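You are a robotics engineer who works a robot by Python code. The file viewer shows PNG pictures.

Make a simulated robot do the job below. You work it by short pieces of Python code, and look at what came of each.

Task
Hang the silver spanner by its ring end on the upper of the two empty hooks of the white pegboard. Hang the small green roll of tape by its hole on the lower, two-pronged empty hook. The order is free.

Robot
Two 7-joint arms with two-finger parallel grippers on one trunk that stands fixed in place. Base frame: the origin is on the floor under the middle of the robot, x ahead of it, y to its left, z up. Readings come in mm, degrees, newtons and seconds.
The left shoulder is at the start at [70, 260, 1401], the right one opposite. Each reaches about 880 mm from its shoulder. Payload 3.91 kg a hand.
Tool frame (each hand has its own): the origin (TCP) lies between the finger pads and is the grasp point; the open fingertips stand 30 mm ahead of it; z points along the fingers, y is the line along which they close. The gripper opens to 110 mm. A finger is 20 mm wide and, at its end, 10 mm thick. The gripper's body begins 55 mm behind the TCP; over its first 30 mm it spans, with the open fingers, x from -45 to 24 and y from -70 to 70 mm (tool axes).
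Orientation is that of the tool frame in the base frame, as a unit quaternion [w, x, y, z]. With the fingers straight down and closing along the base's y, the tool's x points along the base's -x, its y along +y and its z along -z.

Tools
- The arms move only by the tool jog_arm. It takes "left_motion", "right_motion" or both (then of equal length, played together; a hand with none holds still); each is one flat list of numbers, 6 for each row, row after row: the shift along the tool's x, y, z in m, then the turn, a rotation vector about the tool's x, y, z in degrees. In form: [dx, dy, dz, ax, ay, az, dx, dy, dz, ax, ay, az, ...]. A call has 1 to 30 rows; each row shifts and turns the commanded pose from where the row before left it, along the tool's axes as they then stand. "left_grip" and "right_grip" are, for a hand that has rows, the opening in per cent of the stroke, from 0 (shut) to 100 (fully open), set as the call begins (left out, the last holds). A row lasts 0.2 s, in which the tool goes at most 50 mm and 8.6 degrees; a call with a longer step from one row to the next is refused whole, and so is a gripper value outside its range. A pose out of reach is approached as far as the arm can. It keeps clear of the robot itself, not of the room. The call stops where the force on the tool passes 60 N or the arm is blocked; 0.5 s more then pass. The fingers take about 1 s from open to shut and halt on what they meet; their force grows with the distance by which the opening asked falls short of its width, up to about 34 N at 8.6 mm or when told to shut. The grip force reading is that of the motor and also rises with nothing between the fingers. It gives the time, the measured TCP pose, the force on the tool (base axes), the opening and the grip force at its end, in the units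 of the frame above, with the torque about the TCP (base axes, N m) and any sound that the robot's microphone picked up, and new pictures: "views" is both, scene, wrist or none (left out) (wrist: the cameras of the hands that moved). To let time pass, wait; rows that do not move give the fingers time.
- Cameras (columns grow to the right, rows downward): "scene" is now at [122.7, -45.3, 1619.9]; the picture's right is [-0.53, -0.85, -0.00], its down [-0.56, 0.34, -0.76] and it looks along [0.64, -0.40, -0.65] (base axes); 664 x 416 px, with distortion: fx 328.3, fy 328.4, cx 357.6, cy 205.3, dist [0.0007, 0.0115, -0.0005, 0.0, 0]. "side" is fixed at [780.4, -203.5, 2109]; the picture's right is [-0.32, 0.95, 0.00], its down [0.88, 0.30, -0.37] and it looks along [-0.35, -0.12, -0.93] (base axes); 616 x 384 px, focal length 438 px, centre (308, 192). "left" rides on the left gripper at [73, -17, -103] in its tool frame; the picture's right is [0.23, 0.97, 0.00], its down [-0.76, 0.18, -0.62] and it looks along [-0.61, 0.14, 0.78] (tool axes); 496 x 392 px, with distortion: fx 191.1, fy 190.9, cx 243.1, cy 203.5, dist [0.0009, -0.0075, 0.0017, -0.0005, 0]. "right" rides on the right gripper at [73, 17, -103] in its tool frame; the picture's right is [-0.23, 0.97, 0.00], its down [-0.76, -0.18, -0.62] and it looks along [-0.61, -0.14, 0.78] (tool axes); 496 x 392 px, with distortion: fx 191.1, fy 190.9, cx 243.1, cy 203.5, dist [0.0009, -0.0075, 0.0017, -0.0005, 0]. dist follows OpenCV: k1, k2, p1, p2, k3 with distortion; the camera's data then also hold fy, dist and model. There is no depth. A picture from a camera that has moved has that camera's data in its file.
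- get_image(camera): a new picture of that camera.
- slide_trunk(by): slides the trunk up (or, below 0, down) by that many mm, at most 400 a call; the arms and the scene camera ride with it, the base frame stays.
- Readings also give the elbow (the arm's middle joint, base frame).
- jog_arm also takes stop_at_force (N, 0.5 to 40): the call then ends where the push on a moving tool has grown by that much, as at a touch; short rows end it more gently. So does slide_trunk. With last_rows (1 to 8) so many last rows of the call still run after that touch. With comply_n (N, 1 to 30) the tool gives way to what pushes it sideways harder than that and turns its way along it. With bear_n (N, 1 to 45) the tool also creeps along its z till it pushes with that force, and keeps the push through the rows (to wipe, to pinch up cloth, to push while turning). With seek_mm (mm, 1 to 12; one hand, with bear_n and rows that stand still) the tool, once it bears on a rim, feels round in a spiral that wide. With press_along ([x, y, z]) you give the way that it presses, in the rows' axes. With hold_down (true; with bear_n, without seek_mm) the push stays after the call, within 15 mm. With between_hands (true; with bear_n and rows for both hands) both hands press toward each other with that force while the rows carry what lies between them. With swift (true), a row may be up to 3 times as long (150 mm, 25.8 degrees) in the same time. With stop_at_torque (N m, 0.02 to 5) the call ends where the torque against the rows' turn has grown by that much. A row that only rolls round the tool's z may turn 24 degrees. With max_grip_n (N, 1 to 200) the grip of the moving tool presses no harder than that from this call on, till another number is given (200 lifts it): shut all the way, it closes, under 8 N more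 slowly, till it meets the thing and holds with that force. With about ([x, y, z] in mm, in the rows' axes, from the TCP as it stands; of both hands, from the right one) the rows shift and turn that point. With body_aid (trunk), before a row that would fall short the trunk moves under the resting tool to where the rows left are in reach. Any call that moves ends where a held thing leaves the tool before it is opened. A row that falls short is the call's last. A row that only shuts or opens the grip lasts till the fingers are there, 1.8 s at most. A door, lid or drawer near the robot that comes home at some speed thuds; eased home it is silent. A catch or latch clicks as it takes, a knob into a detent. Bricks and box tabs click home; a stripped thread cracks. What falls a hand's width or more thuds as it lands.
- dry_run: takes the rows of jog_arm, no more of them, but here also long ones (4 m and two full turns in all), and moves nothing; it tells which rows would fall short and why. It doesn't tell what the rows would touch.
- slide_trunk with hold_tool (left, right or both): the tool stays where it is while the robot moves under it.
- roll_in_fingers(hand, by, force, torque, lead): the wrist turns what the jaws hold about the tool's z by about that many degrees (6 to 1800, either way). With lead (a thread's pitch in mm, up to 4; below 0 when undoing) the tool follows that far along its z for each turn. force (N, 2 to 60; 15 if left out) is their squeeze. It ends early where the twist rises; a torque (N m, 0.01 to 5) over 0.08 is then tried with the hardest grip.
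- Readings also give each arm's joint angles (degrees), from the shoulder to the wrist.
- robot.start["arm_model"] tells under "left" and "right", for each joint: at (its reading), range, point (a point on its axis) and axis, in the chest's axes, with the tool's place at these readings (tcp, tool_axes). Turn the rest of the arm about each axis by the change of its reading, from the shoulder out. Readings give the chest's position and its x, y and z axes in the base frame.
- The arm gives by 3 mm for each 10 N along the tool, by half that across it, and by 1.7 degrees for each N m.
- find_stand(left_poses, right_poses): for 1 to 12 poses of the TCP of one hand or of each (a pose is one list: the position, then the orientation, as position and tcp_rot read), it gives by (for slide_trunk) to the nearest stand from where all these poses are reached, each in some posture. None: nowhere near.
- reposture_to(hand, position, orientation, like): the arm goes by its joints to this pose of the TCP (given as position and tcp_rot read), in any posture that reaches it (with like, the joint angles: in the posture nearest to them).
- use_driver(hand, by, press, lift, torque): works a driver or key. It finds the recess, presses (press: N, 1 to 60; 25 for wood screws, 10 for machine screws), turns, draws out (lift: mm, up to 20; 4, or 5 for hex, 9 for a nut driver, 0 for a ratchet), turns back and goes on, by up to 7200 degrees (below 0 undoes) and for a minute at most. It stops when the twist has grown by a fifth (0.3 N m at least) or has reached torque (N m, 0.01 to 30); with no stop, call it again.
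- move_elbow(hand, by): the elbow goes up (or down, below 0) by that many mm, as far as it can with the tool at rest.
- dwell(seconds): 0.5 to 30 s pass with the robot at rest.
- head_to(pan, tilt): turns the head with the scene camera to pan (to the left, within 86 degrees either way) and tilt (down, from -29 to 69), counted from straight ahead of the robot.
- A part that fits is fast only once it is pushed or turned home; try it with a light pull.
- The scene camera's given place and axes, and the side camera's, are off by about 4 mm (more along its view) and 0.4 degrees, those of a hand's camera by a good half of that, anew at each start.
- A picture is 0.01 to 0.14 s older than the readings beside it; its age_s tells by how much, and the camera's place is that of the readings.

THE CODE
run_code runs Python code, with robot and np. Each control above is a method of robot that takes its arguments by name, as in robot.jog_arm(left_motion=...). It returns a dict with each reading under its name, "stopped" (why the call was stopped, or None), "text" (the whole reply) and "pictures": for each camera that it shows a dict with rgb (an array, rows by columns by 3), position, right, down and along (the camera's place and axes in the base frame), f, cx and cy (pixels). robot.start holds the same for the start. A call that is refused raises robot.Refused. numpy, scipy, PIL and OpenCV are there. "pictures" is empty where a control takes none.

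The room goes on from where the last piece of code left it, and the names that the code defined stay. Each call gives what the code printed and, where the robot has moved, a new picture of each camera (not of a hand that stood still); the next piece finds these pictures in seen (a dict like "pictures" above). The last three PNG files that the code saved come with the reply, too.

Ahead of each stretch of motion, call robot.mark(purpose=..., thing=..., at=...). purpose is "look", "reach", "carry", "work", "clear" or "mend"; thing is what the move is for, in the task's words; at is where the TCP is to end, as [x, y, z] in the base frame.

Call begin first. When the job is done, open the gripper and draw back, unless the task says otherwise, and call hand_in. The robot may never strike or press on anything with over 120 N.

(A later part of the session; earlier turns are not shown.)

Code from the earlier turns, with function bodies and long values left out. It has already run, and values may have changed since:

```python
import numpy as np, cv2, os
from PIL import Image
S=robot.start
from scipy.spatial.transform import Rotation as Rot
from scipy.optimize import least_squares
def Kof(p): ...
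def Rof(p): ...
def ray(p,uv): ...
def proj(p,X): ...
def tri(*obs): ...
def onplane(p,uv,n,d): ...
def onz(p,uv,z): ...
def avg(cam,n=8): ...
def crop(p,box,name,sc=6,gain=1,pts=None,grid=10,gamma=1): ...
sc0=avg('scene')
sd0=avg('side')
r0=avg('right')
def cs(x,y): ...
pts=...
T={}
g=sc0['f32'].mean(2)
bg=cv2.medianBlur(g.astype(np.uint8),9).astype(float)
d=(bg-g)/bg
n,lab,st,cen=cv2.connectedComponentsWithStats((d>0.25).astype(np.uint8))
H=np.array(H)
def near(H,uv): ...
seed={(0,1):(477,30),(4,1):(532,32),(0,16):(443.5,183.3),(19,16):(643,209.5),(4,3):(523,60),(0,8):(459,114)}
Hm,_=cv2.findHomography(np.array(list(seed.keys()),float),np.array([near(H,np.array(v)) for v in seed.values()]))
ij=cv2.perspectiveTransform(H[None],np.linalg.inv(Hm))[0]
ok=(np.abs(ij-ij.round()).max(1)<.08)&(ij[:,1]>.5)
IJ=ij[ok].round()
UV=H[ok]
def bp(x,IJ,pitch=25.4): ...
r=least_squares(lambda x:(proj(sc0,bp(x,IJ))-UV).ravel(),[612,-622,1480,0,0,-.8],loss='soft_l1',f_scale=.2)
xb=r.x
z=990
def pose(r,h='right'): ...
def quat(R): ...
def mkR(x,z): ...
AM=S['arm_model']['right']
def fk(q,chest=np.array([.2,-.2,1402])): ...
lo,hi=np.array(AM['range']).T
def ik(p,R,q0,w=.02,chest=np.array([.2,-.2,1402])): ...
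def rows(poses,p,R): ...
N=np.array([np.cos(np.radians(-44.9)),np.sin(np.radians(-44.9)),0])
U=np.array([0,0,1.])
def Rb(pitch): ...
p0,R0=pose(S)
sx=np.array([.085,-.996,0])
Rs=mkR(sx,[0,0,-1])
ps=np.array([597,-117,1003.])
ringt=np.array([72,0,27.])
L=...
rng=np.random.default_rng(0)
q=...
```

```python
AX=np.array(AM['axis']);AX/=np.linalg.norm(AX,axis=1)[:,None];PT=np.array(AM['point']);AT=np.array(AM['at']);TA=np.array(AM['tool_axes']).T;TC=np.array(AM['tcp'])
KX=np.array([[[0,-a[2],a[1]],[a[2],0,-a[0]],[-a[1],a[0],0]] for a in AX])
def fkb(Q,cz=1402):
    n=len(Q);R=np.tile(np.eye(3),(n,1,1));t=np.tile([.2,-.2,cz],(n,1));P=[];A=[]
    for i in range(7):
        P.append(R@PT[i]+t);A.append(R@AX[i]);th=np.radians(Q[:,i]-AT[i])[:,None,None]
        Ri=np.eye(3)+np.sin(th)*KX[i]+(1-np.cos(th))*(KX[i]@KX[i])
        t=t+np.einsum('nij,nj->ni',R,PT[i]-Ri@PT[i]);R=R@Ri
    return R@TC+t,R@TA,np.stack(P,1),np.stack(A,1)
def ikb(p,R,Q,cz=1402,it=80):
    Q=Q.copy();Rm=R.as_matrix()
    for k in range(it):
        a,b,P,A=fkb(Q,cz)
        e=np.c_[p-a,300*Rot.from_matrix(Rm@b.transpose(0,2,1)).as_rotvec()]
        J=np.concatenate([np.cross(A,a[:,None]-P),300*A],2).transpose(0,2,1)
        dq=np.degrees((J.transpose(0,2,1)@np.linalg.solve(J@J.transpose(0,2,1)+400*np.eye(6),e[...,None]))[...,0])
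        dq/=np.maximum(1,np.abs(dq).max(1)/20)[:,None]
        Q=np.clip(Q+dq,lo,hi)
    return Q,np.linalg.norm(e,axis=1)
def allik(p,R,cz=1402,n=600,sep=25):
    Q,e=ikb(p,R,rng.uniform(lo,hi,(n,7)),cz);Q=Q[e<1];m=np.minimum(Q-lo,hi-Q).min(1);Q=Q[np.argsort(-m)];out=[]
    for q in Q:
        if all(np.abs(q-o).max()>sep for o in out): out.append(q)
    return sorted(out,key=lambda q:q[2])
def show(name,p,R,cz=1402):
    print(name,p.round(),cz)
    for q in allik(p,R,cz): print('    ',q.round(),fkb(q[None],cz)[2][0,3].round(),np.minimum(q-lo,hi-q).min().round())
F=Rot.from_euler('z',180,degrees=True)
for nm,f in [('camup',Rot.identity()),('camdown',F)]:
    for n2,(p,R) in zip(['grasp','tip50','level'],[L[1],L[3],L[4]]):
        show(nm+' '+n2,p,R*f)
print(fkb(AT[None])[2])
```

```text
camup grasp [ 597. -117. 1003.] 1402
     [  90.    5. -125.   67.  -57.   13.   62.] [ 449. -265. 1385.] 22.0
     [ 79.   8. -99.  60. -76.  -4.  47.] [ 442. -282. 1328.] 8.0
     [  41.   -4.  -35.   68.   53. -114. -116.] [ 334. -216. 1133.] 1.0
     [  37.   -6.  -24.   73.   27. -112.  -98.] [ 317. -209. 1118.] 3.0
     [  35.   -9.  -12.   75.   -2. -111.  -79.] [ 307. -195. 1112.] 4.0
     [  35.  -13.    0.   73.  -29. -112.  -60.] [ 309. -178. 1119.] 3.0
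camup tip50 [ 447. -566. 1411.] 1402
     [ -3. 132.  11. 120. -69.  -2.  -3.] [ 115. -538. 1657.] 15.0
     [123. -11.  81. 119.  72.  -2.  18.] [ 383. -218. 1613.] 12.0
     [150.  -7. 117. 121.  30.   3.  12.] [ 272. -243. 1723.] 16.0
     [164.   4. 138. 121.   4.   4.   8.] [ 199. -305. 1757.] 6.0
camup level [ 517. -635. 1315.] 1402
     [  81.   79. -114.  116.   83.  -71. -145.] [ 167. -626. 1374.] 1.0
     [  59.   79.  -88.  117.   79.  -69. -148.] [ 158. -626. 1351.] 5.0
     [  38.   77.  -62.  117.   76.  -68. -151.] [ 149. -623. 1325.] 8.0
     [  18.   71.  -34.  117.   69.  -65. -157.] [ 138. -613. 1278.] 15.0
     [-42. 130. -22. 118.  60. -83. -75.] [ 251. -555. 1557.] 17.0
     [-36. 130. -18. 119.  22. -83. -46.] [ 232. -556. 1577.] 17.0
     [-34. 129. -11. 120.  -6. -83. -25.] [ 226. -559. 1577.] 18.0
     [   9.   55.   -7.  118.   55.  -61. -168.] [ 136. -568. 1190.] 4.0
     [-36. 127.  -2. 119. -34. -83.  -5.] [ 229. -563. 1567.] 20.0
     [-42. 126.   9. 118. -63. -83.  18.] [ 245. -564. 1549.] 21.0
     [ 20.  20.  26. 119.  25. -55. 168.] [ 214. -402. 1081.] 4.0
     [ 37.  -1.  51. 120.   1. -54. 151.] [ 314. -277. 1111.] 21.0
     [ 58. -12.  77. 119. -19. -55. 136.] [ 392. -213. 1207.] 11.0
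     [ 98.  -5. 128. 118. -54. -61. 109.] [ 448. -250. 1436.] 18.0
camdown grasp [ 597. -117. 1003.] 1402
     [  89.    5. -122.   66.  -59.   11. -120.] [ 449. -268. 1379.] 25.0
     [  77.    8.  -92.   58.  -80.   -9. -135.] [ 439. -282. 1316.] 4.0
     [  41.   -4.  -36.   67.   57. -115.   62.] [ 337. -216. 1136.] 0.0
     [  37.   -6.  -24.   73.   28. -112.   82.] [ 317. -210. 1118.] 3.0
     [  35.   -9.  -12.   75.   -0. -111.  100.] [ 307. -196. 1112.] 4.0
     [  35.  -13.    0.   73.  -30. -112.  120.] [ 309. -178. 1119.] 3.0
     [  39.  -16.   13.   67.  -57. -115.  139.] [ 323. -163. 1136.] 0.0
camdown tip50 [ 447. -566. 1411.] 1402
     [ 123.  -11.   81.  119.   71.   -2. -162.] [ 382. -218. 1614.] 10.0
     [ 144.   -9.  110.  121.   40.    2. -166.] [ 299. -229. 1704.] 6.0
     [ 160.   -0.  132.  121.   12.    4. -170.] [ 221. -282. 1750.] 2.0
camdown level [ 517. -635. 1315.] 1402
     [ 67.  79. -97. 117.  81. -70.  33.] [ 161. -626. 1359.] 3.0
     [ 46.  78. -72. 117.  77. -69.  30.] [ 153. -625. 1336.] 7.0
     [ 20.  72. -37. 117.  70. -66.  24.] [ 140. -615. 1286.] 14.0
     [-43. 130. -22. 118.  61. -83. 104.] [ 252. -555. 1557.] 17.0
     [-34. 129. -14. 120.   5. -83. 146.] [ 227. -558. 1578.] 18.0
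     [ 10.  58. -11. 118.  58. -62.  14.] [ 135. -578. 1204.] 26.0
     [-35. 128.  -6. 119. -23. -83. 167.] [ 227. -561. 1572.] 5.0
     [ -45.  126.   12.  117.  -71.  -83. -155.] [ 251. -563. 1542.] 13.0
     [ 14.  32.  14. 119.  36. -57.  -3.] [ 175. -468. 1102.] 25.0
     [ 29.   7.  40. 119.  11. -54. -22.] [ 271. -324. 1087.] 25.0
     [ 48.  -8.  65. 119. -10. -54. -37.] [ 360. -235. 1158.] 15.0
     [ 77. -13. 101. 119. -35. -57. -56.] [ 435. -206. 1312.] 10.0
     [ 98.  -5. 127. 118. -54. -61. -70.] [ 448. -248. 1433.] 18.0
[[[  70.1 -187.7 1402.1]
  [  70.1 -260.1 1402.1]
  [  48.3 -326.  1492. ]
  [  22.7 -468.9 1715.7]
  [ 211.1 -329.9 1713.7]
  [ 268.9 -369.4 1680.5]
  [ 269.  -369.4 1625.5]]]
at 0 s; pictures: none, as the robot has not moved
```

```python
print('cab bottom',onplane(sc0,(297,163.5),N,738))
for pitch in [15,30,40]:
    show('camup %d'%pitch,T['h1 tip']-Rb(pitch).apply(ringt+[0,0,10]),Rb(pitch))
h2t=(T['h2a tip']+T['h2b tip'])/2
for pitch in [0,20,40]:
    show('tape %d'%pitch,h2t-Rb(pitch).apply([0,0,30]),Rb(pitch))
show('tape grasp',np.array([659,-289,1003.]),mkR([0,-1,0],[0,0,-1]))
def jpath(qa,qb,n=11):
    Q=np.linspace(qa,qb,n);a,b,P,A=fkb(Q)
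    for i in range(n): print('  tcp',a[i].round(),'z',b[i][:,2].round(2),'x',b[i][:,0].round(2),'elb',P[i,3].round(),'wr',P[i,5].round())
qg=ikb(ps+[0,0,90],Rs,np.array([[90,5,-125,67,-57,13,62.]]))[0][0];print(qg)
jpath(AT,qg);print()
jpath(qg,np.array([-3,132,11,120,-69,-2,-3.]))
```

```text
1.  -93. -153.] [ 137. -632. 1365.] 13.0
     [  27.   80.  -37.  131.   64.  -92. -153.] [ 131. -629. 1338.] 13.0
     [  11.   71.  -11.  131.   49.  -92. -152.] [ 125. -617. 1284.] 13.0
     [-27. 132.   5. 131. -72. -61.  27.] [ 215. -538. 1617.] 12.0
     [  11.   52.   12.  131.   18.  -92. -150.] [ 144. -562. 1184.] 13.0
     [  20.   34.   28.  131.  -14.  -92. -148.] [ 200. -483. 1123.] 13.0
     [  31.   20.   42.  131.  -40.  -92. -146.] [ 267. -411. 1115.] 13.0
     [  45.    9.   59.  131.  -69.  -93. -145.] [ 344. -345. 1153.] 13.0
     [ 86. -11.  71. 131.  72. -61.  35.] [ 447. -218. 1389.] 12.0
     [120.  -9. 114. 131.  25. -60.  33.] [ 405. -229. 1578.] 13.0
     [135.   2. 135. 131.  -1. -60.  31.] [ 353. -293. 1653.] 12.0
camup 30 [ 468. -587. 1362.] 1402
     [-14. 147. -13. 129. -39. -36.  10.] [ 178. -472. 1698.] 0.0
     [  27.   55.    2.  129.   37. -115. -170.] [ 194. -571. 1223.] 0.0
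     [-13. 128.   7. 129. -67. -37.   8.] [ 153. -555. 1626.] 15.0
     [  31.   37.   20.  129.    7. -114. -168.] [ 249. -496. 1164.] 1.0
     [  40.   23.   34.  129.  -19. -114. -166.] [ 309. -422. 1156.] 1.0
     [  54.    9.   53.  129.  -51. -115. -164.] [ 381. -341. 1200.] 0.0
     [109. -10.  83. 129.  70. -37.  17.] [ 426. -221. 1529.] 13.0
     [131.  -8. 111. 129.  39. -36.  15.] [ 364. -238. 1642.] 15.0
     [146.   2. 131. 129.  13. -35.  14.] [ 296. -295. 1705.] 15.0
camup 40 [ 464. -582. 1374.] 1402
     [ -9. 147. -12. 125. -39. -18.   4.] [ 150. -472. 1707.] 0.0
     [ -8. 129.   8. 124. -65. -20.   2.] [ 135. -551. 1637.] 18.0
     [110.  -9.  75. 124.  78. -22.  18.] [ 424. -230. 1537.] 6.0
     [128. -10.  99. 125.  52. -19.  15.] [ 371. -225. 1631.] 13.0
     [144.  -4. 121. 125.  27. -18.  13.] [ 303. -262. 1702.] 19.0
     [158.   8. 141. 125.   1. -17.   9.] [ 232. -332. 1738.] 6.0
tape 0 [ 472. -591. 1281.] 1402
     [ 120.   79. -139.  130.  -55.  -98.  -17.] [ 164. -627. 1430.] 8.0
     [  96.   81. -109.  129.  -63.  -98.  -16.] [ 157. -630. 1401.] 15.0
     [ 71.  81. -80. 129. -69. -98. -16.] [ 153. -630. 1379.] 15.0
     [ 46.  79. -50. 129. -77. -98. -15.] [ 151. -628. 1352.] 7.0
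     [-47. 143. -24. 130.  19. -97. -24.] [ 305. -497. 1584.] 4.0
     [  6.  44.  -8. 129.  75. -55. 165.] [ 129. -519. 1130.] 7.0
     [-39. 122.  -3. 130. -18. -97. -20.] [ 220. -582. 1536.] 14.0
     [  7.  25.  12. 130.  49. -54. 163.] [ 141. -426. 1068.] 9.0
     [-48. 105.  25. 130. -47. -97. -17.] [ 172. -622. 1455.] 14.0
     [ 15.   7.  32. 130.  21. -53. 160.] [ 192. -319. 1047.] 12.0
     [ 27.  -7.  52. 130.  -4. -53. 157.] [ 261. -237. 1074.] 14.0
     [ 45. -16.  76. 130. -30. -54. 155.] [ 338. -186. 1143.] 7.0
     [ 76. -12. 119. 129. -73. -55. 151.] [ 432. -208. 1299.] 11.0
     [114.  14. 131. 129.  68. -98. -29.] [ 408. -375. 1531.] 15.0
     [126.  26. 146. 130.  40. -97. -26.] [ 353. -443. 1577.] 1.0
tape 20 [ 473. -592. 1291.] 1402
     [  76.   82. -103.  130.   82.  -92. -152.] [ 151. -630. 1375.] 2.0
     [  52.   82.  -76.  131.   77.  -91. -152.] [ 142. -630. 1357.] 7.0
     [  29.   80.  -48.  131.   70.  -91. -152.] [ 132. -628. 1334.] 13.0
     [  11.   74.  -23.  131.   60.  -91. -151.] [ 120. -621. 1296.] 13.0
     [   3.   59.    2.  131.   34.  -91. -149.] [ 112. -585. 1210.] 13.0
     [-35. 130.   7. 131. -70. -62.  28.] [ 236. -546. 1589.] 13.0
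     [  12.   33.   27.  131.  -11.  -91. -145.] [ 163. -480. 1107.] 13.0
     [  24.   18.   43.  131.  -42.  -91. -142.] [ 237. -398. 1090.] 13.0
     [  37.    8.   58.  131.  -68.  -91. -140.] [ 306. -342. 1116.] 13.0
     [ 80. -11.  73. 131.  71. -62.  40.] [ 443. -215. 1344.] 12.0
     [110. -10. 111. 131.  30. -61.  37.] [ 430. -224. 1519.] 13.0
     [126.   0. 133. 131.   4. -61.  34.] [ 390. -285. 1605.] 13.0
tape 40 [ 477. -596. 1300.] 1402
     [ 149.   71. -143.  122.  -83.  -34.   -2.] [ 165. -612. 1510.] 1.0
     [-21. 145. -15. 124. -31. -28.   5.] [ 209. -483. 1676.] 2.0
     [-19. 125.   6. 123. -59. -31.   1.] [ 169. -570. 1599.] 21.0
     [  30.   29.   27.  124.   -0. -115. -169.] [ 258. -455. 1136.] 0.0
     [-29. 110.  32. 122. -80. -34.  -2.] [ 164. -609. 1519.] 4.0
     [  40.   16.   42.  124.  -29. -115. -164.] [ 317. -387. 1143.] 0.0
     [111.  -7.  95. 123.  60. -31.  21.] [ 425. -242. 1535.] 16.0
     [128.  -2. 117. 123.  35. -29.  17.] [ 376. -273. 1627.] 21.0
     [143.   9. 137. 124.  10. -28.  13.] [ 311. -341. 1685.] 10.0
tape grasp [ 659. -289. 1003.] 1402
     [  86.   15. -123.   46.  -61.   20.   37.] [ 440. -336. 1360.] 23.0
     [ 79.  15. -95.  34. -76.   1.  19.] [ 435. -331. 1325.] 8.0
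     [ 74.  14. -69.  25. -82. -21.   6.] [ 432. -326. 1307.] 2.0
     [ 66.  13. -29.  23. -83. -58.  -8.] [ 421. -332. 1276.] 1.0
     [  53.   -1.  -11.   41.   69.  -99. -152.] [ 391. -249. 1199.] 15.0
     [  46.    2.  -10.   55.   41. -104. -125.] [ 365. -270. 1163.] 11.0
     [  43.    2.    1.   61.    2. -104.  -94.] [ 352. -274. 1148.] 11.0
     [  46.    2.   14.   54.  -42. -104.  -60.] [ 365. -279. 1164.] 11.0
     [  62.   -7.   15.   26.   81.  -73. -172.] [ 418. -223. 1255.] 0.0
     [  52.    5.   15.   42.  -68. -100.  -36.] [ 386. -301. 1196.] 15.0
     [ 75.  -9.  74.  26.  81. -18. 167.] [ 437. -230. 1309.] 3.0
     [ 80. -10. 102.  36.  74.   5. 152.] [ 441. -224. 1331.] 10.0
     [ 88.  -9. 131.  49.  56.  24. 132.] [ 447. -222. 1370.] 14.0
[  99.54     7.149 -121.292   74.884  -63.009   16.737   64.236]
  tcp [ 269. -369. 1490.] z [ 0.  0. -1.] x [-1. -0. -0.] elb [  23. -469. 1716.] wr [ 269. -369. 1680.]
  tcp [ 289. -425. 1469.] z [ 0.13  0.27 -0.95] x [-0.99  0.03 -0.13] elb [   3. -543. 1647.] wr [ 264. -477. 1650.]
  tcp [ 318. -465. 1421.] z [ 0.22  0.49 -0.84] x [-0.97  0.05 -0.22] elb [   9. -598. 1564.] wr [ 276. -558. 1582.]
  tcp [ 359. -475. 1356.] z [ 0.24  0.65 -0.72] x [-0.96  0.04 -0.28] elb [  44. -631. 1481.] wr [ 312. -598. 1493.]
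  tcp [ 408. -447. 1287.] z [ 0.2   0.76 -0.62] x [-0.95 -0.02 -0.33] elb [ 102. -638. 1408.] wr [ 370. -592. 1404.]
  tcp [ 456. -386. 1224.] z [ 0.1   0.82 -0.57] x [-0.92 -0.14 -0.37] elb [ 177. -621. 1356.] wr [ 437. -541. 1332.]
  tcp [ 493. -305. 1173.] z [-0.03  0.81 -0.58] x [-0.85 -0.33 -0.4 ] elb [ 259. -582. 1331.] wr [ 499. -459. 1284.]
  tcp [ 515. -224. 1133.] z [-0.16  0.73 -0.67] x [-0.72 -0.55 -0.43] elb [ 335. -523. 1332.] wr [ 546. -362. 1260.]
  tcp [ 530. -161. 1101.] z [-0.23  0.55 -0.8 ] x [-0.49 -0.78 -0.39] elb [ 396. -450. 1357.] wr [ 574. -266. 1254.]
  tcp [ 553. -127. 1084.] z [-0.18  0.3  -0.94] x [-0.21 -0.94 -0.26] elb [ 434. -367. 1399.] wr [ 588. -183. 1262.]
  tcp [ 597. -117. 1093.] z [ 0.  0. -1.] x [ 0.09 -1.    0.  ] elb [ 446. -281. 1449.] wr [ 597. -117. 1283.]

  tcp [ 597. -117. 1093.] z [ 0.  0. -1.] x [ 0.09 -1.    0.  ] elb [ 446. -281. 1449.] wr [ 597. -117. 1283.]
  tcp [ 562. -134. 1057.] z [-0.12  0.23 -0.97] x [ 0.06 -0.97 -0.23] elb [ 436. -360. 1388.] wr [ 584. -177. 1241.]
  tcp [ 540. -174. 1039.] z [-0.13  0.41 -0.9 ] x [-0.01 -0.91 -0.41] elb [ 400. -435. 1336.] wr [ 565. -251. 1211.]
  tcp [ 524. -239. 1031.] z [-0.06  0.52 -0.85] x [-0.07 -0.86 -0.51] elb [ 343. -504. 1301.] wr [ 535. -338. 1194.]
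  tcp [ 504. -327. 1035.] z [ 0.06  0.53 -0.84] x [-0.1  -0.84 -0.54] elb [ 272. -562. 1292.] wr [ 492. -429. 1195.]
  tcp [ 476. -426. 1056.] z [ 0.19  0.46 -0.87] x [-0.1  -0.87 -0.48] elb [ 198. -606. 1312.] wr [ 440. -513. 1221.]
  tcp [ 442. -519. 1102.] z [ 0.28  0.3  -0.91] x [-0.08 -0.94 -0.33] elb [ 133. -632. 1359.] wr [ 388. -577. 1275.]
  tcp [ 413. -592. 1173.] z [ 0.34  0.09 -0.93] x [-0.01 -0.99 -0.1 ] elb [  87. -639. 1428.] wr [ 347. -609. 1350.]
  tcp [ 401. -628. 1260.] z [ 0.38 -0.13 -0.92] x [ 0.12 -0.97  0.19] elb [  68. -624. 1509.] wr [ 329. -603. 1435.]
  tcp [ 413. -619. 1348.] z [ 0.41 -0.33 -0.85] x [ 0.32 -0.82  0.47] elb [  77. -590. 1590.] wr [ 335. -557. 1509.]
  tcp [ 447. -565. 1413.] z [ 0.46 -0.46 -0.76] x [ 0.55 -0.53  0.65] elb [ 114. -537. 1658.] wr [ 359. -478. 1557.]
at 0 s; pictures: none, as the robot has not moved
```

```python
obs=np.array([T['h1 tip'],T['h2a tip'],T['h2b tip']])
print(tri((r0,(27,178)),(sc0,(644,160)),(sd0,(108,76))))
def clear(qa,qb):
    Q=np.linspace(qa,qb,61);a,b,P,A=fkb(Q)
    o={}
    for nm,X in [('j5',P[:,4]),('j6',P[:,5]),('j7',P[:,6]),('tcp',a),('cam',a+b@np.array([73,17,-103.]))]:
        o[nm]=(int(np.linalg.norm(X[:,None]-obs,axis=2).min()),int((X@N).max()),int(X[:,2].min()))
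    d=(a[-1]-a[0]);d/=np.linalg.norm(d);o['dev']=int(np.linalg.norm(np.cross(a-a[0],d),axis=1).max())
    return o
for p in [(597,-117,1093),(560,-117,1120),(530,-117,1130),(500,-117,1150)]:
    for q0 in [[90,5,-110,67,-70,13,62.],[110,5,-135,85,-50,25,70.]]:
        q,e=ikb(np.array(p,float),Rs,np.array([q0]));print(p,q[0].round(),e.round(1),clear(AT,q[0]))
print('cab bottom',onplane(sc0,(297,163.5),N,738))
```

```text
(array([ 306.221, -879.081, 1224.108]), [[0.5, 3.4], [-1.1, 3.6], [-0.2, -2.1]])
(597, -117, 1093) [  95.    9. -111.   72.  -72.   11.   59.] [0.] {'j5': (123, 693, 1330), 'j6': (95, 697, 1257), 'j7': (114, 673, 1210), 'tcp': (168, 618, 1084), 'cam': (175, 606, 1163), 'dev': 193}
(597, -117, 1093) [ 105.    3. -135.   78.  -49.   24.   72.] [0.] {'j5': (135, 674, 1316), 'j6': (109, 683, 1245), 'j7': (135, 653, 1201), 'tcp': (199, 588, 1078), 'cam': (198, 582, 1155), 'dev': 161}
(560, -117, 1120) [  97.   13. -107.   85.  -75.    8.   67.] [0.] {'j5': (144, 669, 1366), 'j6': (127, 675, 1295), 'j7': (140, 651, 1246), 'tcp': (187, 598, 1116), 'cam': (194, 587, 1199), 'dev': 182}
(560, -117, 1120) [ 110.    7. -132.   90.  -50.   20.   78.] [0.] {'j5': (160, 654, 1356), 'j6': (139, 663, 1288), 'j7': (159, 634, 1241), 'tcp': (216, 572, 1113), 'cam': (216, 566, 1194), 'dev': 152}
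(530, -117, 1130) [  98.   15. -105.   94.  -77.    7.   74.] [0.] {'j5': (163, 651, 1383), 'j6': (148, 658, 1311), 'j7': (159, 635, 1261), 'tcp': (201, 584, 1128), 'cam': (210, 571, 1215), 'dev': 175}
(530, -117, 1130) [ 112.    9. -130.   98.  -51.   17.   83.] [0.] {'j5': (175, 638, 1376), 'j6': (158, 648, 1308), 'j7': (176, 621, 1258), 'tcp': (227, 561, 1126), 'cam': (229, 553, 1212), 'dev': 146}
(500, -117, 1150) [  99.   17. -102.  103.  -79.    7.   81.] [0.] {'j5': (182, 633, 1405), 'j6': (170, 641, 1334), 'j7': (178, 618, 1284), 'tcp': (215, 568, 1149), 'cam': (227, 555, 1238), 'dev': 168}
(500, -117, 1150) [ 115.   10. -128.  106.  -52.   15.   87.] [0.] {'j5': (191, 623, 1400), 'j6': (180, 634, 1334), 'j7': (194, 607, 1282), 'tcp': (238, 550, 1148), 'cam': (244, 540, 1237), 'dev': 140}
cab bottom [ 769.575 -273.249 1176.016]
at 0 s; pictures: none, as the robot has not moved
```

```python
pa=np.array([522,-117,1132.])
q,e=ikb(pa,Rs,np.array([[110,5,-135,85,-50,25,70.]]))
robot.mark(purpose='reach',thing='silver spanner',at=[597,-117,1003])
r=robot.reposture_to(hand='right',position=pa.tolist(),orientation=quat(Rs),like=q[0].tolist())
print(r['text'])
```

```text
Traceback (most recent call last):
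  File "code9", line 4, in <module>
    r=robot.reposture_to(hand='right',position=pa.tolist(),orientation=quat(Rs),like=q[0].tolist())
Refused: it found no way there; nothing moved
at 0 s; pictures: scene, side
```

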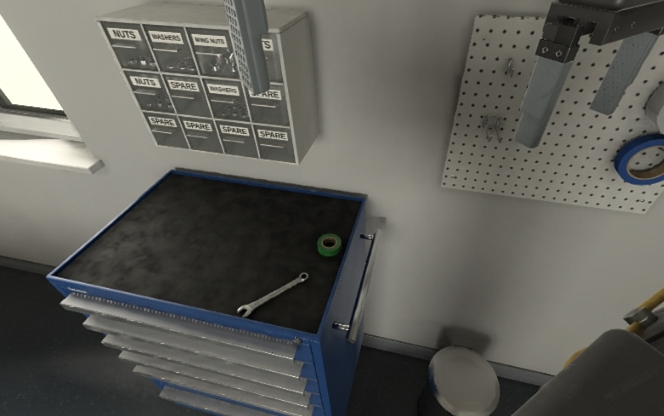

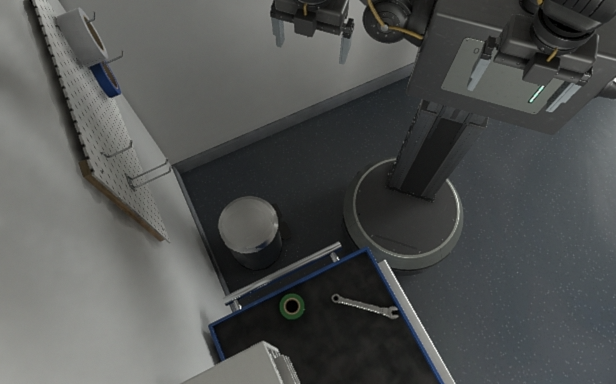

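```python
def dry(L,r=None):
    p,R=pose(r or cur);return robot.dry_run(right_motion=rows(L,p,R))
cur=S
d=dry([(pa,Rs)]);print(d)
print(robot.find_stand(right_poses=[list(pa)+quat(Rs),list(ps)+quat(Rs)]))
Q=np.linspace(AT,q[0],11)[1:];a,b,P,A=fkb(Q)
print(dry([(a[i],Rot.from_matrix(b[i])) for i in range(10)]+[(ps+[0,0,80],Rs),(ps,Rs)])['text'])
for via in [(300,-400,1200),(350,-300,1150),(350,-200,1300),(400,-250,1450),(400,-450,1200)]:
    for Rv in [R0,Rs]:
        print(via,dry([(np.array(via,float),Rv),(pa,Rs),(ps,Rs)])['text'])
```

```text
{'stopped': None, 'text': 'right hand would fall short: row 1 (row 1: joint 1, 2, 5 at its end (1 is at the shoulder); short by 180.0 mm and 34.0 degrees; another posture of the arm reaches the last pose; with body_aid the robot looks for a place from which the rows are in reach)', 'right hand would fall short': 'row 1 (row 1: joint 1, 2, 5 at its end (1 is at the shoulder); short by 180.0 mm and 34.0 degrees; another posture of the arm reaches the last pose; with body_aid the robot looks for a place from which the rows are in reach)', 'pictures': {}}
{'stopped': None, 'text': 'by: -100.0', 'by': -100.0, 'pictures': {}}
every row is in reach
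(300, -400, 1200) right hand would fall short: row 1, 2, 3 (row 1: joint 2, 4 at its end (1 is at the shoulder); short by 151.0 mm and 0.0 degrees; another posture of the arm reaches the last pose; with body_aid the robot looks for a place from which the rows are in reach)
(300, -400, 1200) right hand would fall short: row 1, 2, 3 (row 1: joint 2, 4 at its end (1 is at the shoulder); short by 158.0 mm and 51.0 degrees; another posture of the arm reaches the last pose; with body_aid the robot looks for a place from which the rows are in reach)
(350, -300, 1150) right hand would fall short: row 1, 2, 3 (row 1: joint 2, 4 at its end (1 is at the shoulder); short by 212.0 mm and 0.0 degrees; another posture of the arm reaches the last pose; with body_aid the robot looks for a place from which the rows are in reach)
(350, -300, 1150) right hand would fall short: row 1, 2, 3 (row 1: joint 2, 4 at its end (1 is at the shoulder); short by 218.0 mm and 58.0 degrees; another posture of the arm reaches the last pose; with body_aid the robot looks for a place from which the rows are in reach)
(350, -200, 1300) right hand would fall short: row 1, 2, 3 (row 1: joint 2, 7 at its end (1 is at the shoulder); short by 173.0 mm and 0.0 degrees; another posture of the arm reaches the last pose; with body_aid the robot looks for a place from which the rows are in reach)
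(350, -200, 1300) right hand would fall short: row 2, 3 (row 2: joint 2, 5 at its end (1 is at the shoulder); short by 244.0 mm and 0.0 degrees; another posture of the arm reaches the last pose; with body_aid the robot looks for a place from which the rows are in reach)
(400, -250, 1450) right hand would fall short: row 2, 3 (row 2: joint 2, 5 at its end (1 is at the shoulder); short by 285.0 mm and 74.0 degrees; another posture of the arm reaches the last pose; with body_aid the robot looks for a place from which the rows are in reach)
(400, -250, 1450) right hand would fall short: row 2, 3 (row 2: joint 2, 5 at its end (1 is at the shoulder); short by 276.0 mm and 0.0 degrees; another posture of the arm reaches the last pose; with body_aid the robot looks for a place from which the rows are in reach)
(400, -450, 1200) right hand would fall short: row 2, 3 (row 2: joint 1, 2 at its end (1 is at the shoulder); short by 142.0 mm and 37.0 degrees; another posture of the arm reaches the last pose; with body_aid the robot looks for a place from which the rows are in reach)
(400, -450, 1200) right hand would fall short: row 2, 3 (row 2: joint 1, 2 at its end (1 is at the shoulder); short by 143.0 mm and 0.0 degrees; another posture of the arm reaches the last pose; with body_aid the robot looks for a place from which the rows are in reach)
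at 0 s; pictures: scene, side
```

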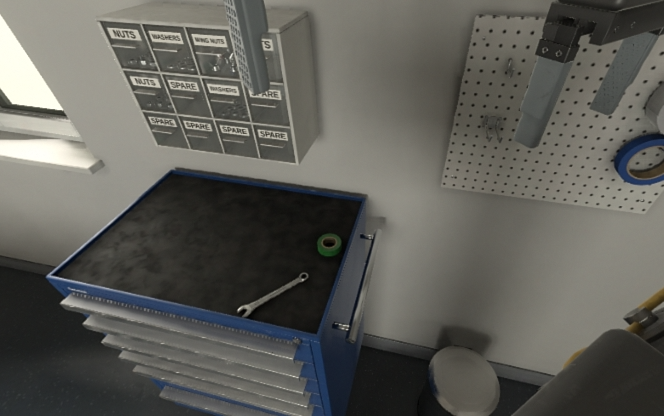

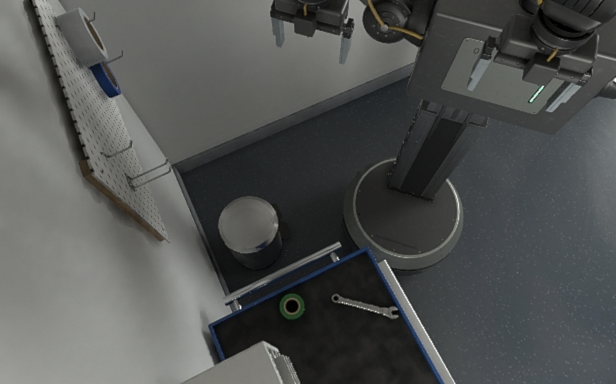

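```python
from scipy.spatial.transform import Slerp, RotationSpline
from scipy.interpolate import CubicSpline, PchipInterpolator
qa_=q[0].copy()
def jposes(qa,qb,n=10):
    Q=np.linspace(qa,qb,n+1)[1:];a,b,P,A=fkb(Q);return [(a[i],Rot.from_matrix(b[i])) for i in range(n)]
base=jposes(AT,qa_)+[(ps+[0,0,60],Rs),(ps,Rs),(ps+[0,0,80],Rs)]
def hp(X,pitch,back=0,off=None): 
    return (np.array(X)-Rb(pitch).apply((ringt if off is None else off)+np.array([0,0,back])),Rb(pitch))
hang=[hp(T['h1 tip'],45,40),hp(T['h1 tip'],45),hp(T['h1 bend'],30),hp(T['h1 bend']+20*N,0)]
print(len(base),dry(base+hang)['text'])
qh=np.array([-5,132,8,122,-65,-10,0.])
for qs in [qg,qa_]:
    mid=[(p+[0,0,80*np.sin(np.pi*min(1,(i+2)/11))],R) for i,(p,R) in enumerate(jposes(qs,qh))][:-1]
    print(dry(base+mid+hang)['text'])
for via in [(470,-480,1150),(450,-520,1200),(450,-450,1250)]:
    for pit in [0,20,40,60]:
        print(via,pit,dry(base+[(np.array(via,float),Rb(pit))]+hang)['text'])
```

```text
13 right hand would fall short: row 14, 15, 16, 17 (row 14: joint 3, 5 at its end (1 is at the shoulder); short by 54.0 mm and 6.0 degrees; another posture of the arm reaches the last pose; with body_aid the robot looks for a place from which the rows are in reach)
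right hand would fall short: row 21 (row 21: joint 5 at its end (1 is at the shoulder); short by 80.0 mm and 18.0 degrees; another posture of the arm reaches the last pose; with body_aid the robot looks for a place from which the rows are in reach)
every row is in reach
(470, -480, 1150) 0 right hand would fall short: row 14, 15, 16, 17, 18 (row 14: joint 3, 5 at its end (1 is at the shoulder); short by 167.0 mm and 41.0 degrees; another posture of the arm reaches the last pose; with body_aid the robot looks for a place from which the rows are in reach)
(470, -480, 1150) 20 right hand would fall short: row 14, 15, 16, 17, 18 (row 14: joint 3, 5 at its end (1 is at the shoulder); short by 118.0 mm and 24.0 degrees; another posture of the arm reaches the last pose; with body_aid the robot looks for a place from which the rows are in reach)
(470, -480, 1150) 40 right hand would fall short: row 14, 15, 16, 17, 18 (row 14: joint 3, 5 at its end (1 is at the shoulder); short by 12.0 mm and 2.0 degrees; another posture of the arm reaches the last pose; with body_aid the robot looks for a place from which the rows are in reach)
(470, -480, 1150) 60 right hand would fall short: row 15, 16, 17, 18 (row 15: joint 3, 5 at its end (1 is at the shoulder); short by 83.0 mm and 4.0 degrees; another posture of the arm reaches the last pose; with body_aid the robot looks for a place from which the rows are in reach)
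(450, -520, 1200) 0 right hand would fall short: row 14, 15, 16, 17, 18 (row 14: joint 3, 5 at its end (1 is at the shoulder); short by 193.0 mm and 42.0 degrees; another posture of the arm reaches the last pose; with body_aid the robot looks for a place from which the rows are in reach)
(450, -520, 1200) 20 right hand would fall short: row 14, 15, 16, 17, 18 (row 14: joint 3, 5 at its end (1 is at the shoulder); short by 138.0 mm and 25.0 degrees; another posture of the arm reaches the last pose; with body_aid the robot looks for a place from which the rows are in reach)
(450, -520, 1200) 40 right hand would fall short: row 14, 15, 16, 17, 18 (row 14: joint 3, 5 at its end (1 is at the shoulder); short by 13.0 mm and 2.0 degrees; another posture of the arm reaches the last pose; with body_aid the robot looks for a place from which the rows are in reach)
(450, -520, 1200) 60 right hand would fall short: row 15, 16, 17, 18 (row 15: joint 3, 5 at its end (1 is at the shoulder); short by 97.0 mm and 7.0 degrees; another posture of the arm reaches the last pose; with body_aid the robot looks for a place from which the rows are in reach)
(450, -450, 1250) 0 right hand would fall short: row 14, 15, 16, 17, 18 (row 14: joint 3, 5 at its end (1 is at the shoulder); short by 161.0 mm and 39.0 degrees; another posture of the arm reaches the last pose; with body_aid the robot looks for a place from which the rows are in reach)
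(450, -450, 1250) 20 right hand would fall short: row 14, 15, 16, 17, 18 (row 14: joint 3, 5 at its end (1 is at the shoulder); short by 108.0 mm and 22.0 degrees; another posture of the arm reaches the last pose; with body_aid the robot looks for a place from which the rows are in reach)
(450, -450, 1250) 40 right hand would fall short: row 14, 15, 16, 17, 18 (row 14: joint 3, 4, 5 at its end (1 is at the shoulder); short by 23.0 mm and 4.0 degrees; another posture of the arm reaches the last pose; with body_aid the robot looks for a place from which the rows are in reach)
(450, -450, 1250) 60 right hand would fall short: row 15, 16, 17, 18 (row 15: joint 3, 5 at its end (1 is at the shoulder); short by 72.0 mm and 6.0 degrees; another posture of the arm reaches the last pose; with body_aid the robot looks for a place from which the rows are in reach)
at 0 s; pictures: scene, side
```

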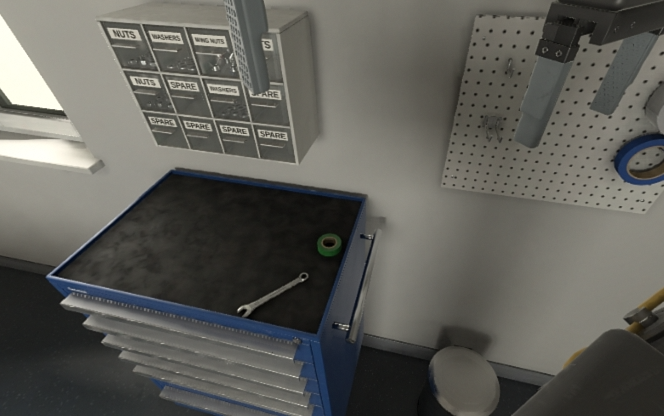

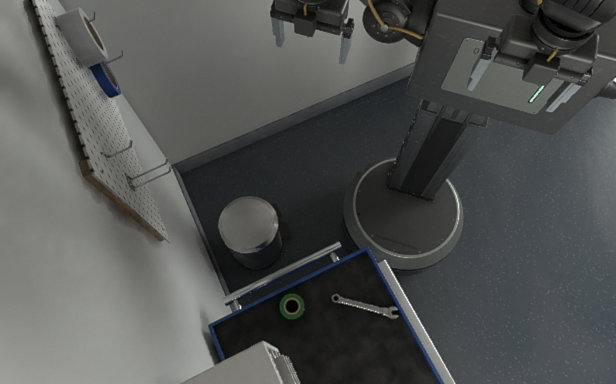

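```python
def spline(start,way,step=40,ang=6.5,nmin=3):
    W=[start]+list(way);P=np.array([w[0] for w in W]);RR=Rot.concatenate([w[1] for w in W])
    ds=[max(np.linalg.norm(P[i+1]-P[i])/step,np.degrees((RR[i].inv()*RR[i+1]).magnitude())/ang,1e-3) for i in range(len(W)-1)]
    s=np.r_[0,np.cumsum(ds)]
    if len(W)>2: fp=CubicSpline(s,P,bc_type='natural');fr=RotationSpline(s,RR)
    else: fp=lambda t:P[0]+(P[1]-P[0])*t/s[-1];fr=Slerp(s,RR)
    n=max(nmin,int(np.ceil(s[-1]+2)))
    v=np.array([min(1,(i+1)/3,(n-i)/3) for i in range(n)]);t=np.minimum(np.cumsum(v)/v.sum()*s[-1],s[-1])
    return [(fp(x),fr(x)) for x in t]
def brief(r):
    p,R=pose(r);print('t',r['time'],'stop',r['stopped'],'p',p,'F',r['right_contact_force'],'M',r['right_torque'],'w',r['right_gripper_width'],'gf',r['right_grip_force'],'\n  q',r['right_joint angles'],'chest',r['chest position'],[(k,v) for k,v in r.items() if 'sound' in k])
cmd=pose(S)
def run(poses,grip=None,**kw):
    global cur,cmd
    if grip is not None: kw['right_grip']=grip
    r=robot.jog_arm(right_motion=rows(poses,*cmd),**kw);cur=r;brief(r)
    p,R=pose(r);print('  err',p-poses[-1][0],np.degrees((R*poses[-1][1].inv()).as_rotvec()))
    cmd=poses[-1] if r['stopped'] is None else (p,R)
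    return r
way=jposes(AT,qa_)[:-1]+[(np.array([545,-117,1118.]),Rs),(np.array([597,-117,1062.]),Rs)]
pp=spline(cmd,way);print(len(pp))
d=dry(pp)['text'];print(d)
if d.startswith('every'):
    robot.mark(purpose='reach',thing='silver spanner',at=[597,-117,1003])
    r=run(pp,grip=45);print(r['text'])
```

```text
30
every row is in reach
t 6.5 stop None p [ 594.8 -116.7 1061.7] F [0.0, -0.9, 0.9] M [0.01, -0.01, -0.01] w 49.4 gf 0.1 
  q [94.1, 7.6, -116.6, 71.8, -66.4, 11.7, 60.7] chest [0.2, 0.6, 1400.4] []
  err [-2.2  0.3 -0.3] [-0.246  0.071  0.313]
time: 6.5
left_position: [314.5, -34.0, 1570.1]
left_tcp_rot: [-0.001, 0.0, 1.0, 0.001]
left_contact_force: [-0.2, 0.1, 0.6]
left_torque: [0.03, 0.01, 0.0]
left_gripper_width: 110.0
left_grip_force: 0.0
left_joint angles: [169.6, -4.6, -112.7, 87.8, -52.8, 80.2, -165.2]
left_elbow: [147.9, 203.2, 1767.4]
right_position: [594.8, -116.7, 1061.7]
right_tcp_rot: [0.002, 0.738, -0.674, 0.001]
right_contact_force: [0.0, -0.9, 0.9]
right_torque: [0.01, -0.01, -0.01]
right_gripper_width: 49.4
right_grip_force: 0.1
right_joint angles: [94.1, 7.6, -116.6, 71.8, -66.4, 11.7, 60.7]
right_elbow: [449.0, -285.6, 1414.4]
right joints allow a turn about the tool's z of: [120.0, -250.0]
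trunk travel left (down, up): [-911.0, 29.0]
chest position: [0.2, 0.6, 1400.4]
chest axes: [[1.0, 0.0, 0.0], [0.0, 1.0, 0.0001], [0.0, -0.0001, 1.0]]
head pan, tilt: [-31.8, 40.8]
at 7 s; pictures: scene, right, side
```

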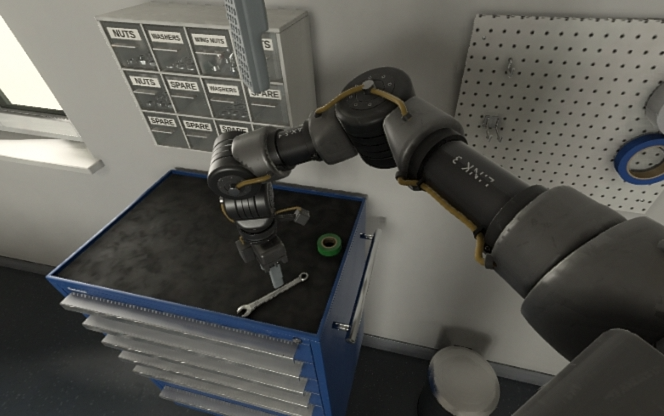

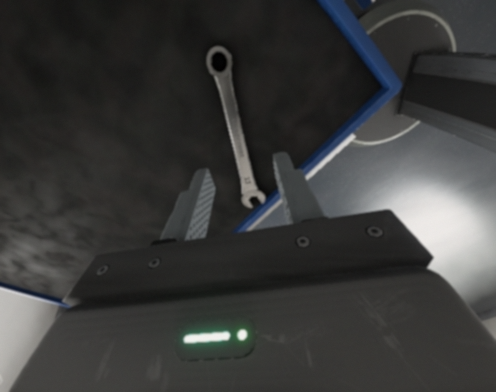

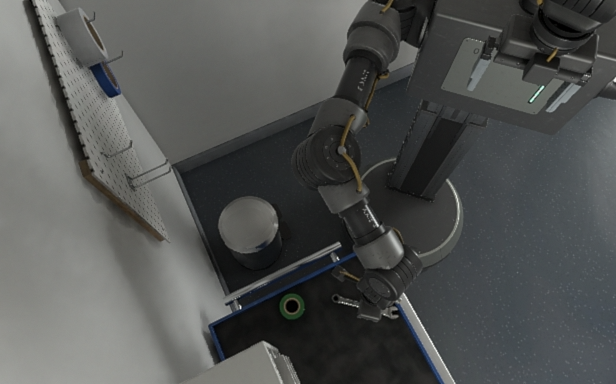

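```python
r1=avg('right');sc1=avg('scene');sd1=avg('side');pose1=pose(cur)
p,R=pose1
print('cam in tool',R.inv().apply(r1['position']-p),R.inv().apply(Rof(r1)))
w=cur['right_gripper_width']/2
ft=np.array([[sx_,sy*w,30] for sx_ in(-10,10) for sy in (-1,1)])
crop(r1,(160,30,330,230),'a.png',6,1.3,pts=proj(r1,np.r_[p+R.apply(ft),[T['ring'],T['jaw']]]))
crop(r1,(195,35,245,95),'b.png',16,1.5)
crop(sc1,(225,222,355,332),'c.png',8,1.6,pts=proj(sc1,p+R.apply(ft)))
```

```text
cam in tool [  71.916   17.904 -102.172] [[-0.23   0.973  0.001]
 [-0.76  -0.179 -0.625]
 [-0.608 -0.145  0.78 ]]
at 7 s; pictures: a.png, b.png, c.png
```

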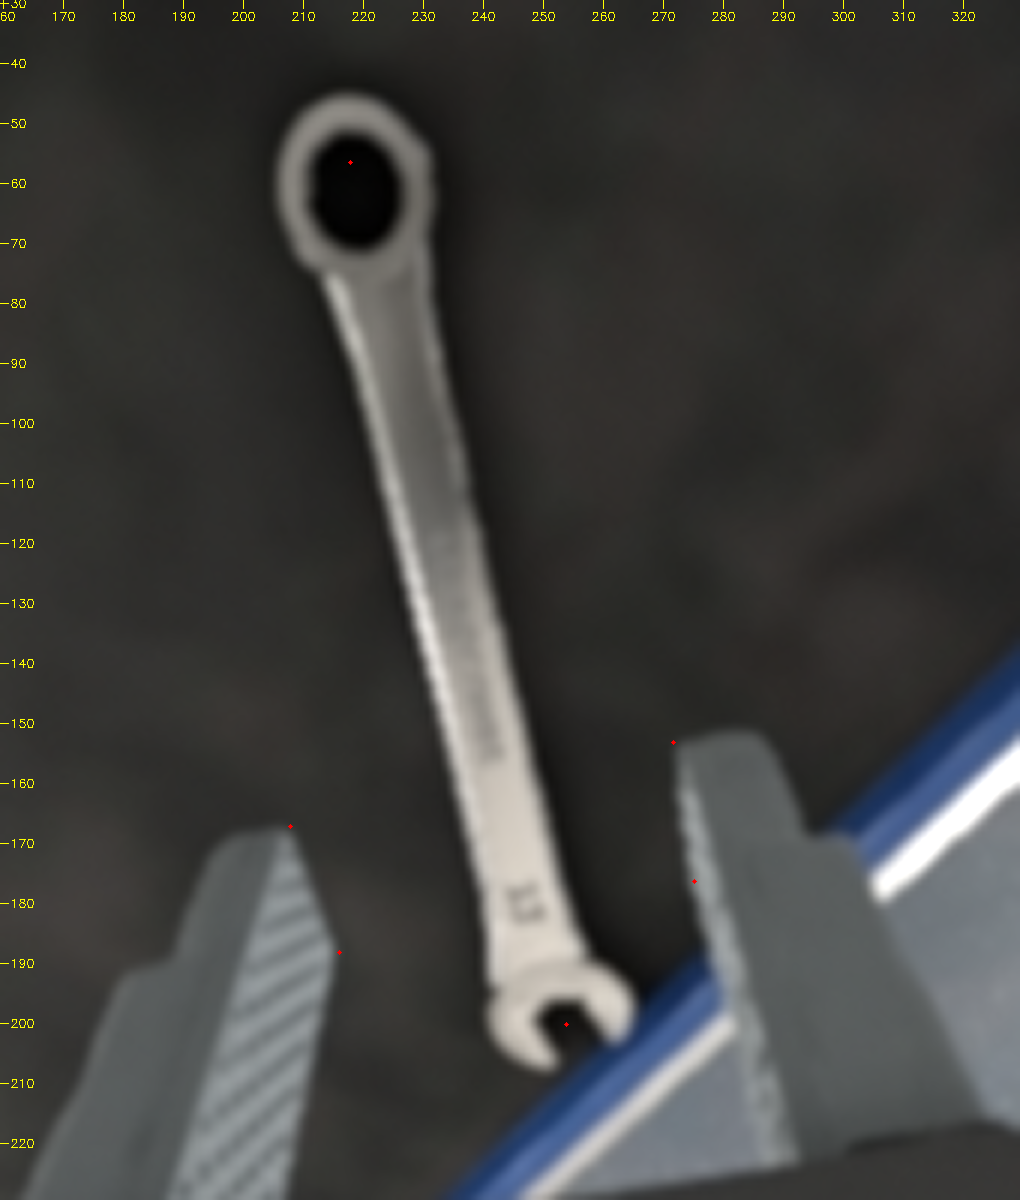

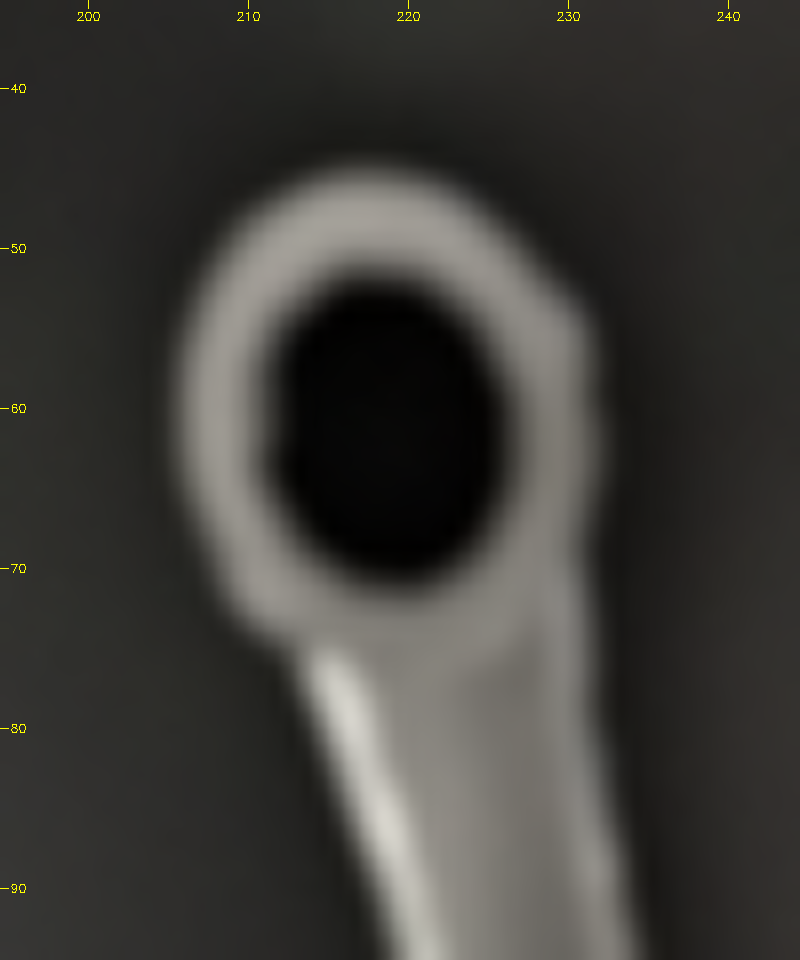

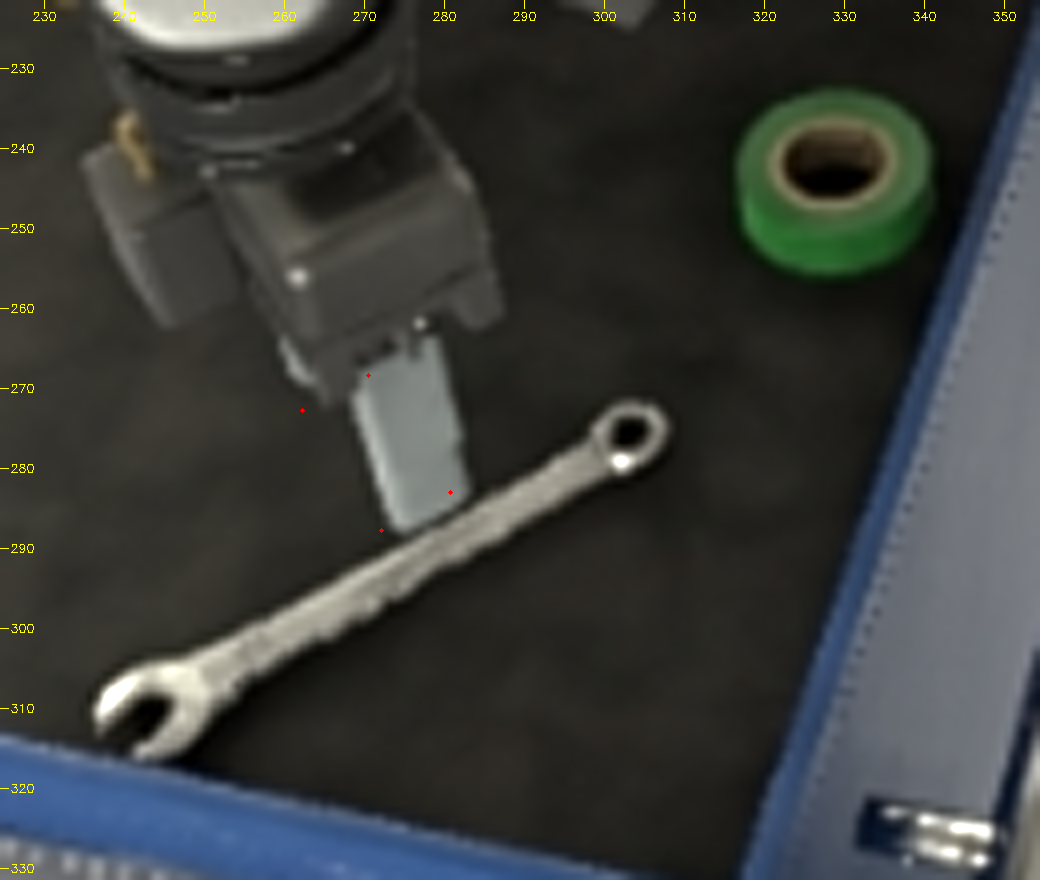

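```python
for k,uv in [('ring',(218.5,60.8)),('jaw',(252.7,196))]:
    a,b=pts[k]
    if k=='jaw': a=(245,308.5);b=(391.2,311.8)
    print(k,tri((r1,uv),(sc0,a),(sd0,b)),tri((r1,uv),(sc0,a)))
for z in [974,978,982]:
    print(z)
    for a,b in [((211,61),(226.3,60.5)),((205.5,61),(231.5,60)),((218,51.3),(219.3,71.7)),((220.5,100),(235,97)),((227,130),(242,127)),((233.3,155),(247.8,152)),((239.3,180),(254,177)),((240.8,201),(265.3,196.5))]:
        A,B=onz(r1,a,z),onz(r1,b,z);print('  ',(A+B)/2,np.linalg.norm(A-B).round(1))
def rect(p,o,ex,ey,w,h,sc,name,gain=1.3):
    xs=(np.arange(w*sc)/sc-w/2);ys=(np.arange(h*sc)/sc-h/2);X,Y=np.meshgrid(xs,ys)
    P=o+X[...,None]*ex+Y[...,None]*ey;uv=proj(p,P.reshape(-1,3)).reshape(X.shape+(2,)).astype(np.float32)
    a=np.clip(cv2.remap(p['f32'],uv[...,0],uv[...,1],cv2.INTER_CUBIC)*gain,0,255).astype(np.uint8)
    for x in range(-(w//2)//10*10+10,w//2,10):
        for y in range(-(h//2)//10*10+10,h//2,10): cv2.circle(a,(int((x+w/2)*sc),int((y+h/2)*sc)),3 if x==y==0 else 1,(255,0,0),-1)
    Image.fromarray(a).save(name)
rect(r1,np.array([597,-117,976.]),Rs.apply([1,0,0]),Rs.apply([0,1,0]),200,50,6,'a.png')
```

```text
ring (array([ 602.977, -189.111,  980.754]), [[-0.3, -2.8], [-0.5, 0.1], [0.2, 0.0]]) (array([ 602.524, -188.715,  981.641]), [[0.3, -2.2], [-0.6, 0.1]])
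jaw (array([591.964, -46.515, 973.138]), [[0.0, 1.9], [1.1, 0.5], [-0.3, 0.5]]) (array([593.219, -46.229, 971.669]), [[-1.0, 1.5], [0.9, 0.5]])
974
   [ 603.704 -187.339  974.   ] 12.3
   [ 603.797 -187.519  974.   ] 20.8
   [ 603.831 -186.695  974.   ] 13.3
   [ 601.678 -159.726  974.   ] 13.2
   [ 600.16  -133.269  974.   ] 14.9
   [ 598.204 -107.034  974.   ] 15.7
   [595.821 -75.884 974.   ] 17.4
   [591.814 -45.763 974.   ] 31.1
978
   [ 603.281 -187.385  978.   ] 12.0
   [ 603.372 -187.561  978.   ] 20.4
   [ 603.405 -186.754  978.   ] 13.0
   [ 601.298 -160.352  978.   ] 12.9
   [ 599.812 -134.452  978.   ] 14.6
   [ 597.897 -108.768  978.   ] 15.3
   [595.563 -78.273 978.   ] 17.0
   [591.641 -48.786 978.   ] 30.5
982
   [ 602.858 -187.43   982.   ] 11.7
   [ 602.947 -187.602  982.   ] 20.0
   [ 602.98  -186.813  982.   ] 12.7
   [ 600.918 -160.978  982.   ] 12.6
   [ 599.464 -135.634  982.   ] 14.3
   [ 597.59  -110.502  982.   ] 15.0
   [595.306 -80.662 982.   ] 16.6
   [591.468 -51.809 982.   ] 29.8
at 7 s; pictures: a.png
```

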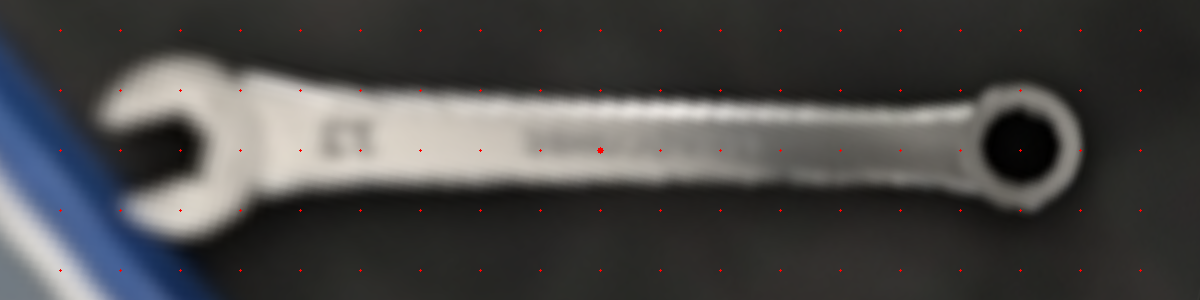

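```python
def line(start,end,n):
    s=Slerp([0,1],Rot.concatenate([start[1],end[1]]));return [(start[0]+(np.array(end[0])-start[0])*t,s(t)) for t in np.linspace(0,1,n+1)[1:]]
g=np.array([598.5,-115,1010.])
r=run(spline(cmd,[(g,Rs)],step=20),grip=30)
r=run(line(cmd,(g-[0,0,16],Rs),12),stop_at_force=3)
```

```text
t 8.0 stop None p [ 597.1 -114.2 1008.6] F [0.2, -0.2, 0.3] M [-0.06, 0.01, -0.01] w 33.6 gf 0.1 
  q [88.3, 5.4, -118.5, 65.9, -63.1, 9.7, 58.1] chest [0.3, 0.6, 1400.4] []
  err [-1.4  0.8 -1.4] [-0.246  0.071  0.228]
t 10.7 stop None p [ 597.5 -113.5  993.5] F [0.9, -0.7, 0.4] M [0.03, 0.01, -0.01] w 33.6 gf 0.0 
  q [86.7, 5.0, -119.1, 63.9, -62.1, 9.3, 57.1] chest [0.3, 0.6, 1400.3] []
  err [-1.   1.5 -0.5] [-0.246  0.071  0.313]
at 11 s; pictures: scene, right, side
```

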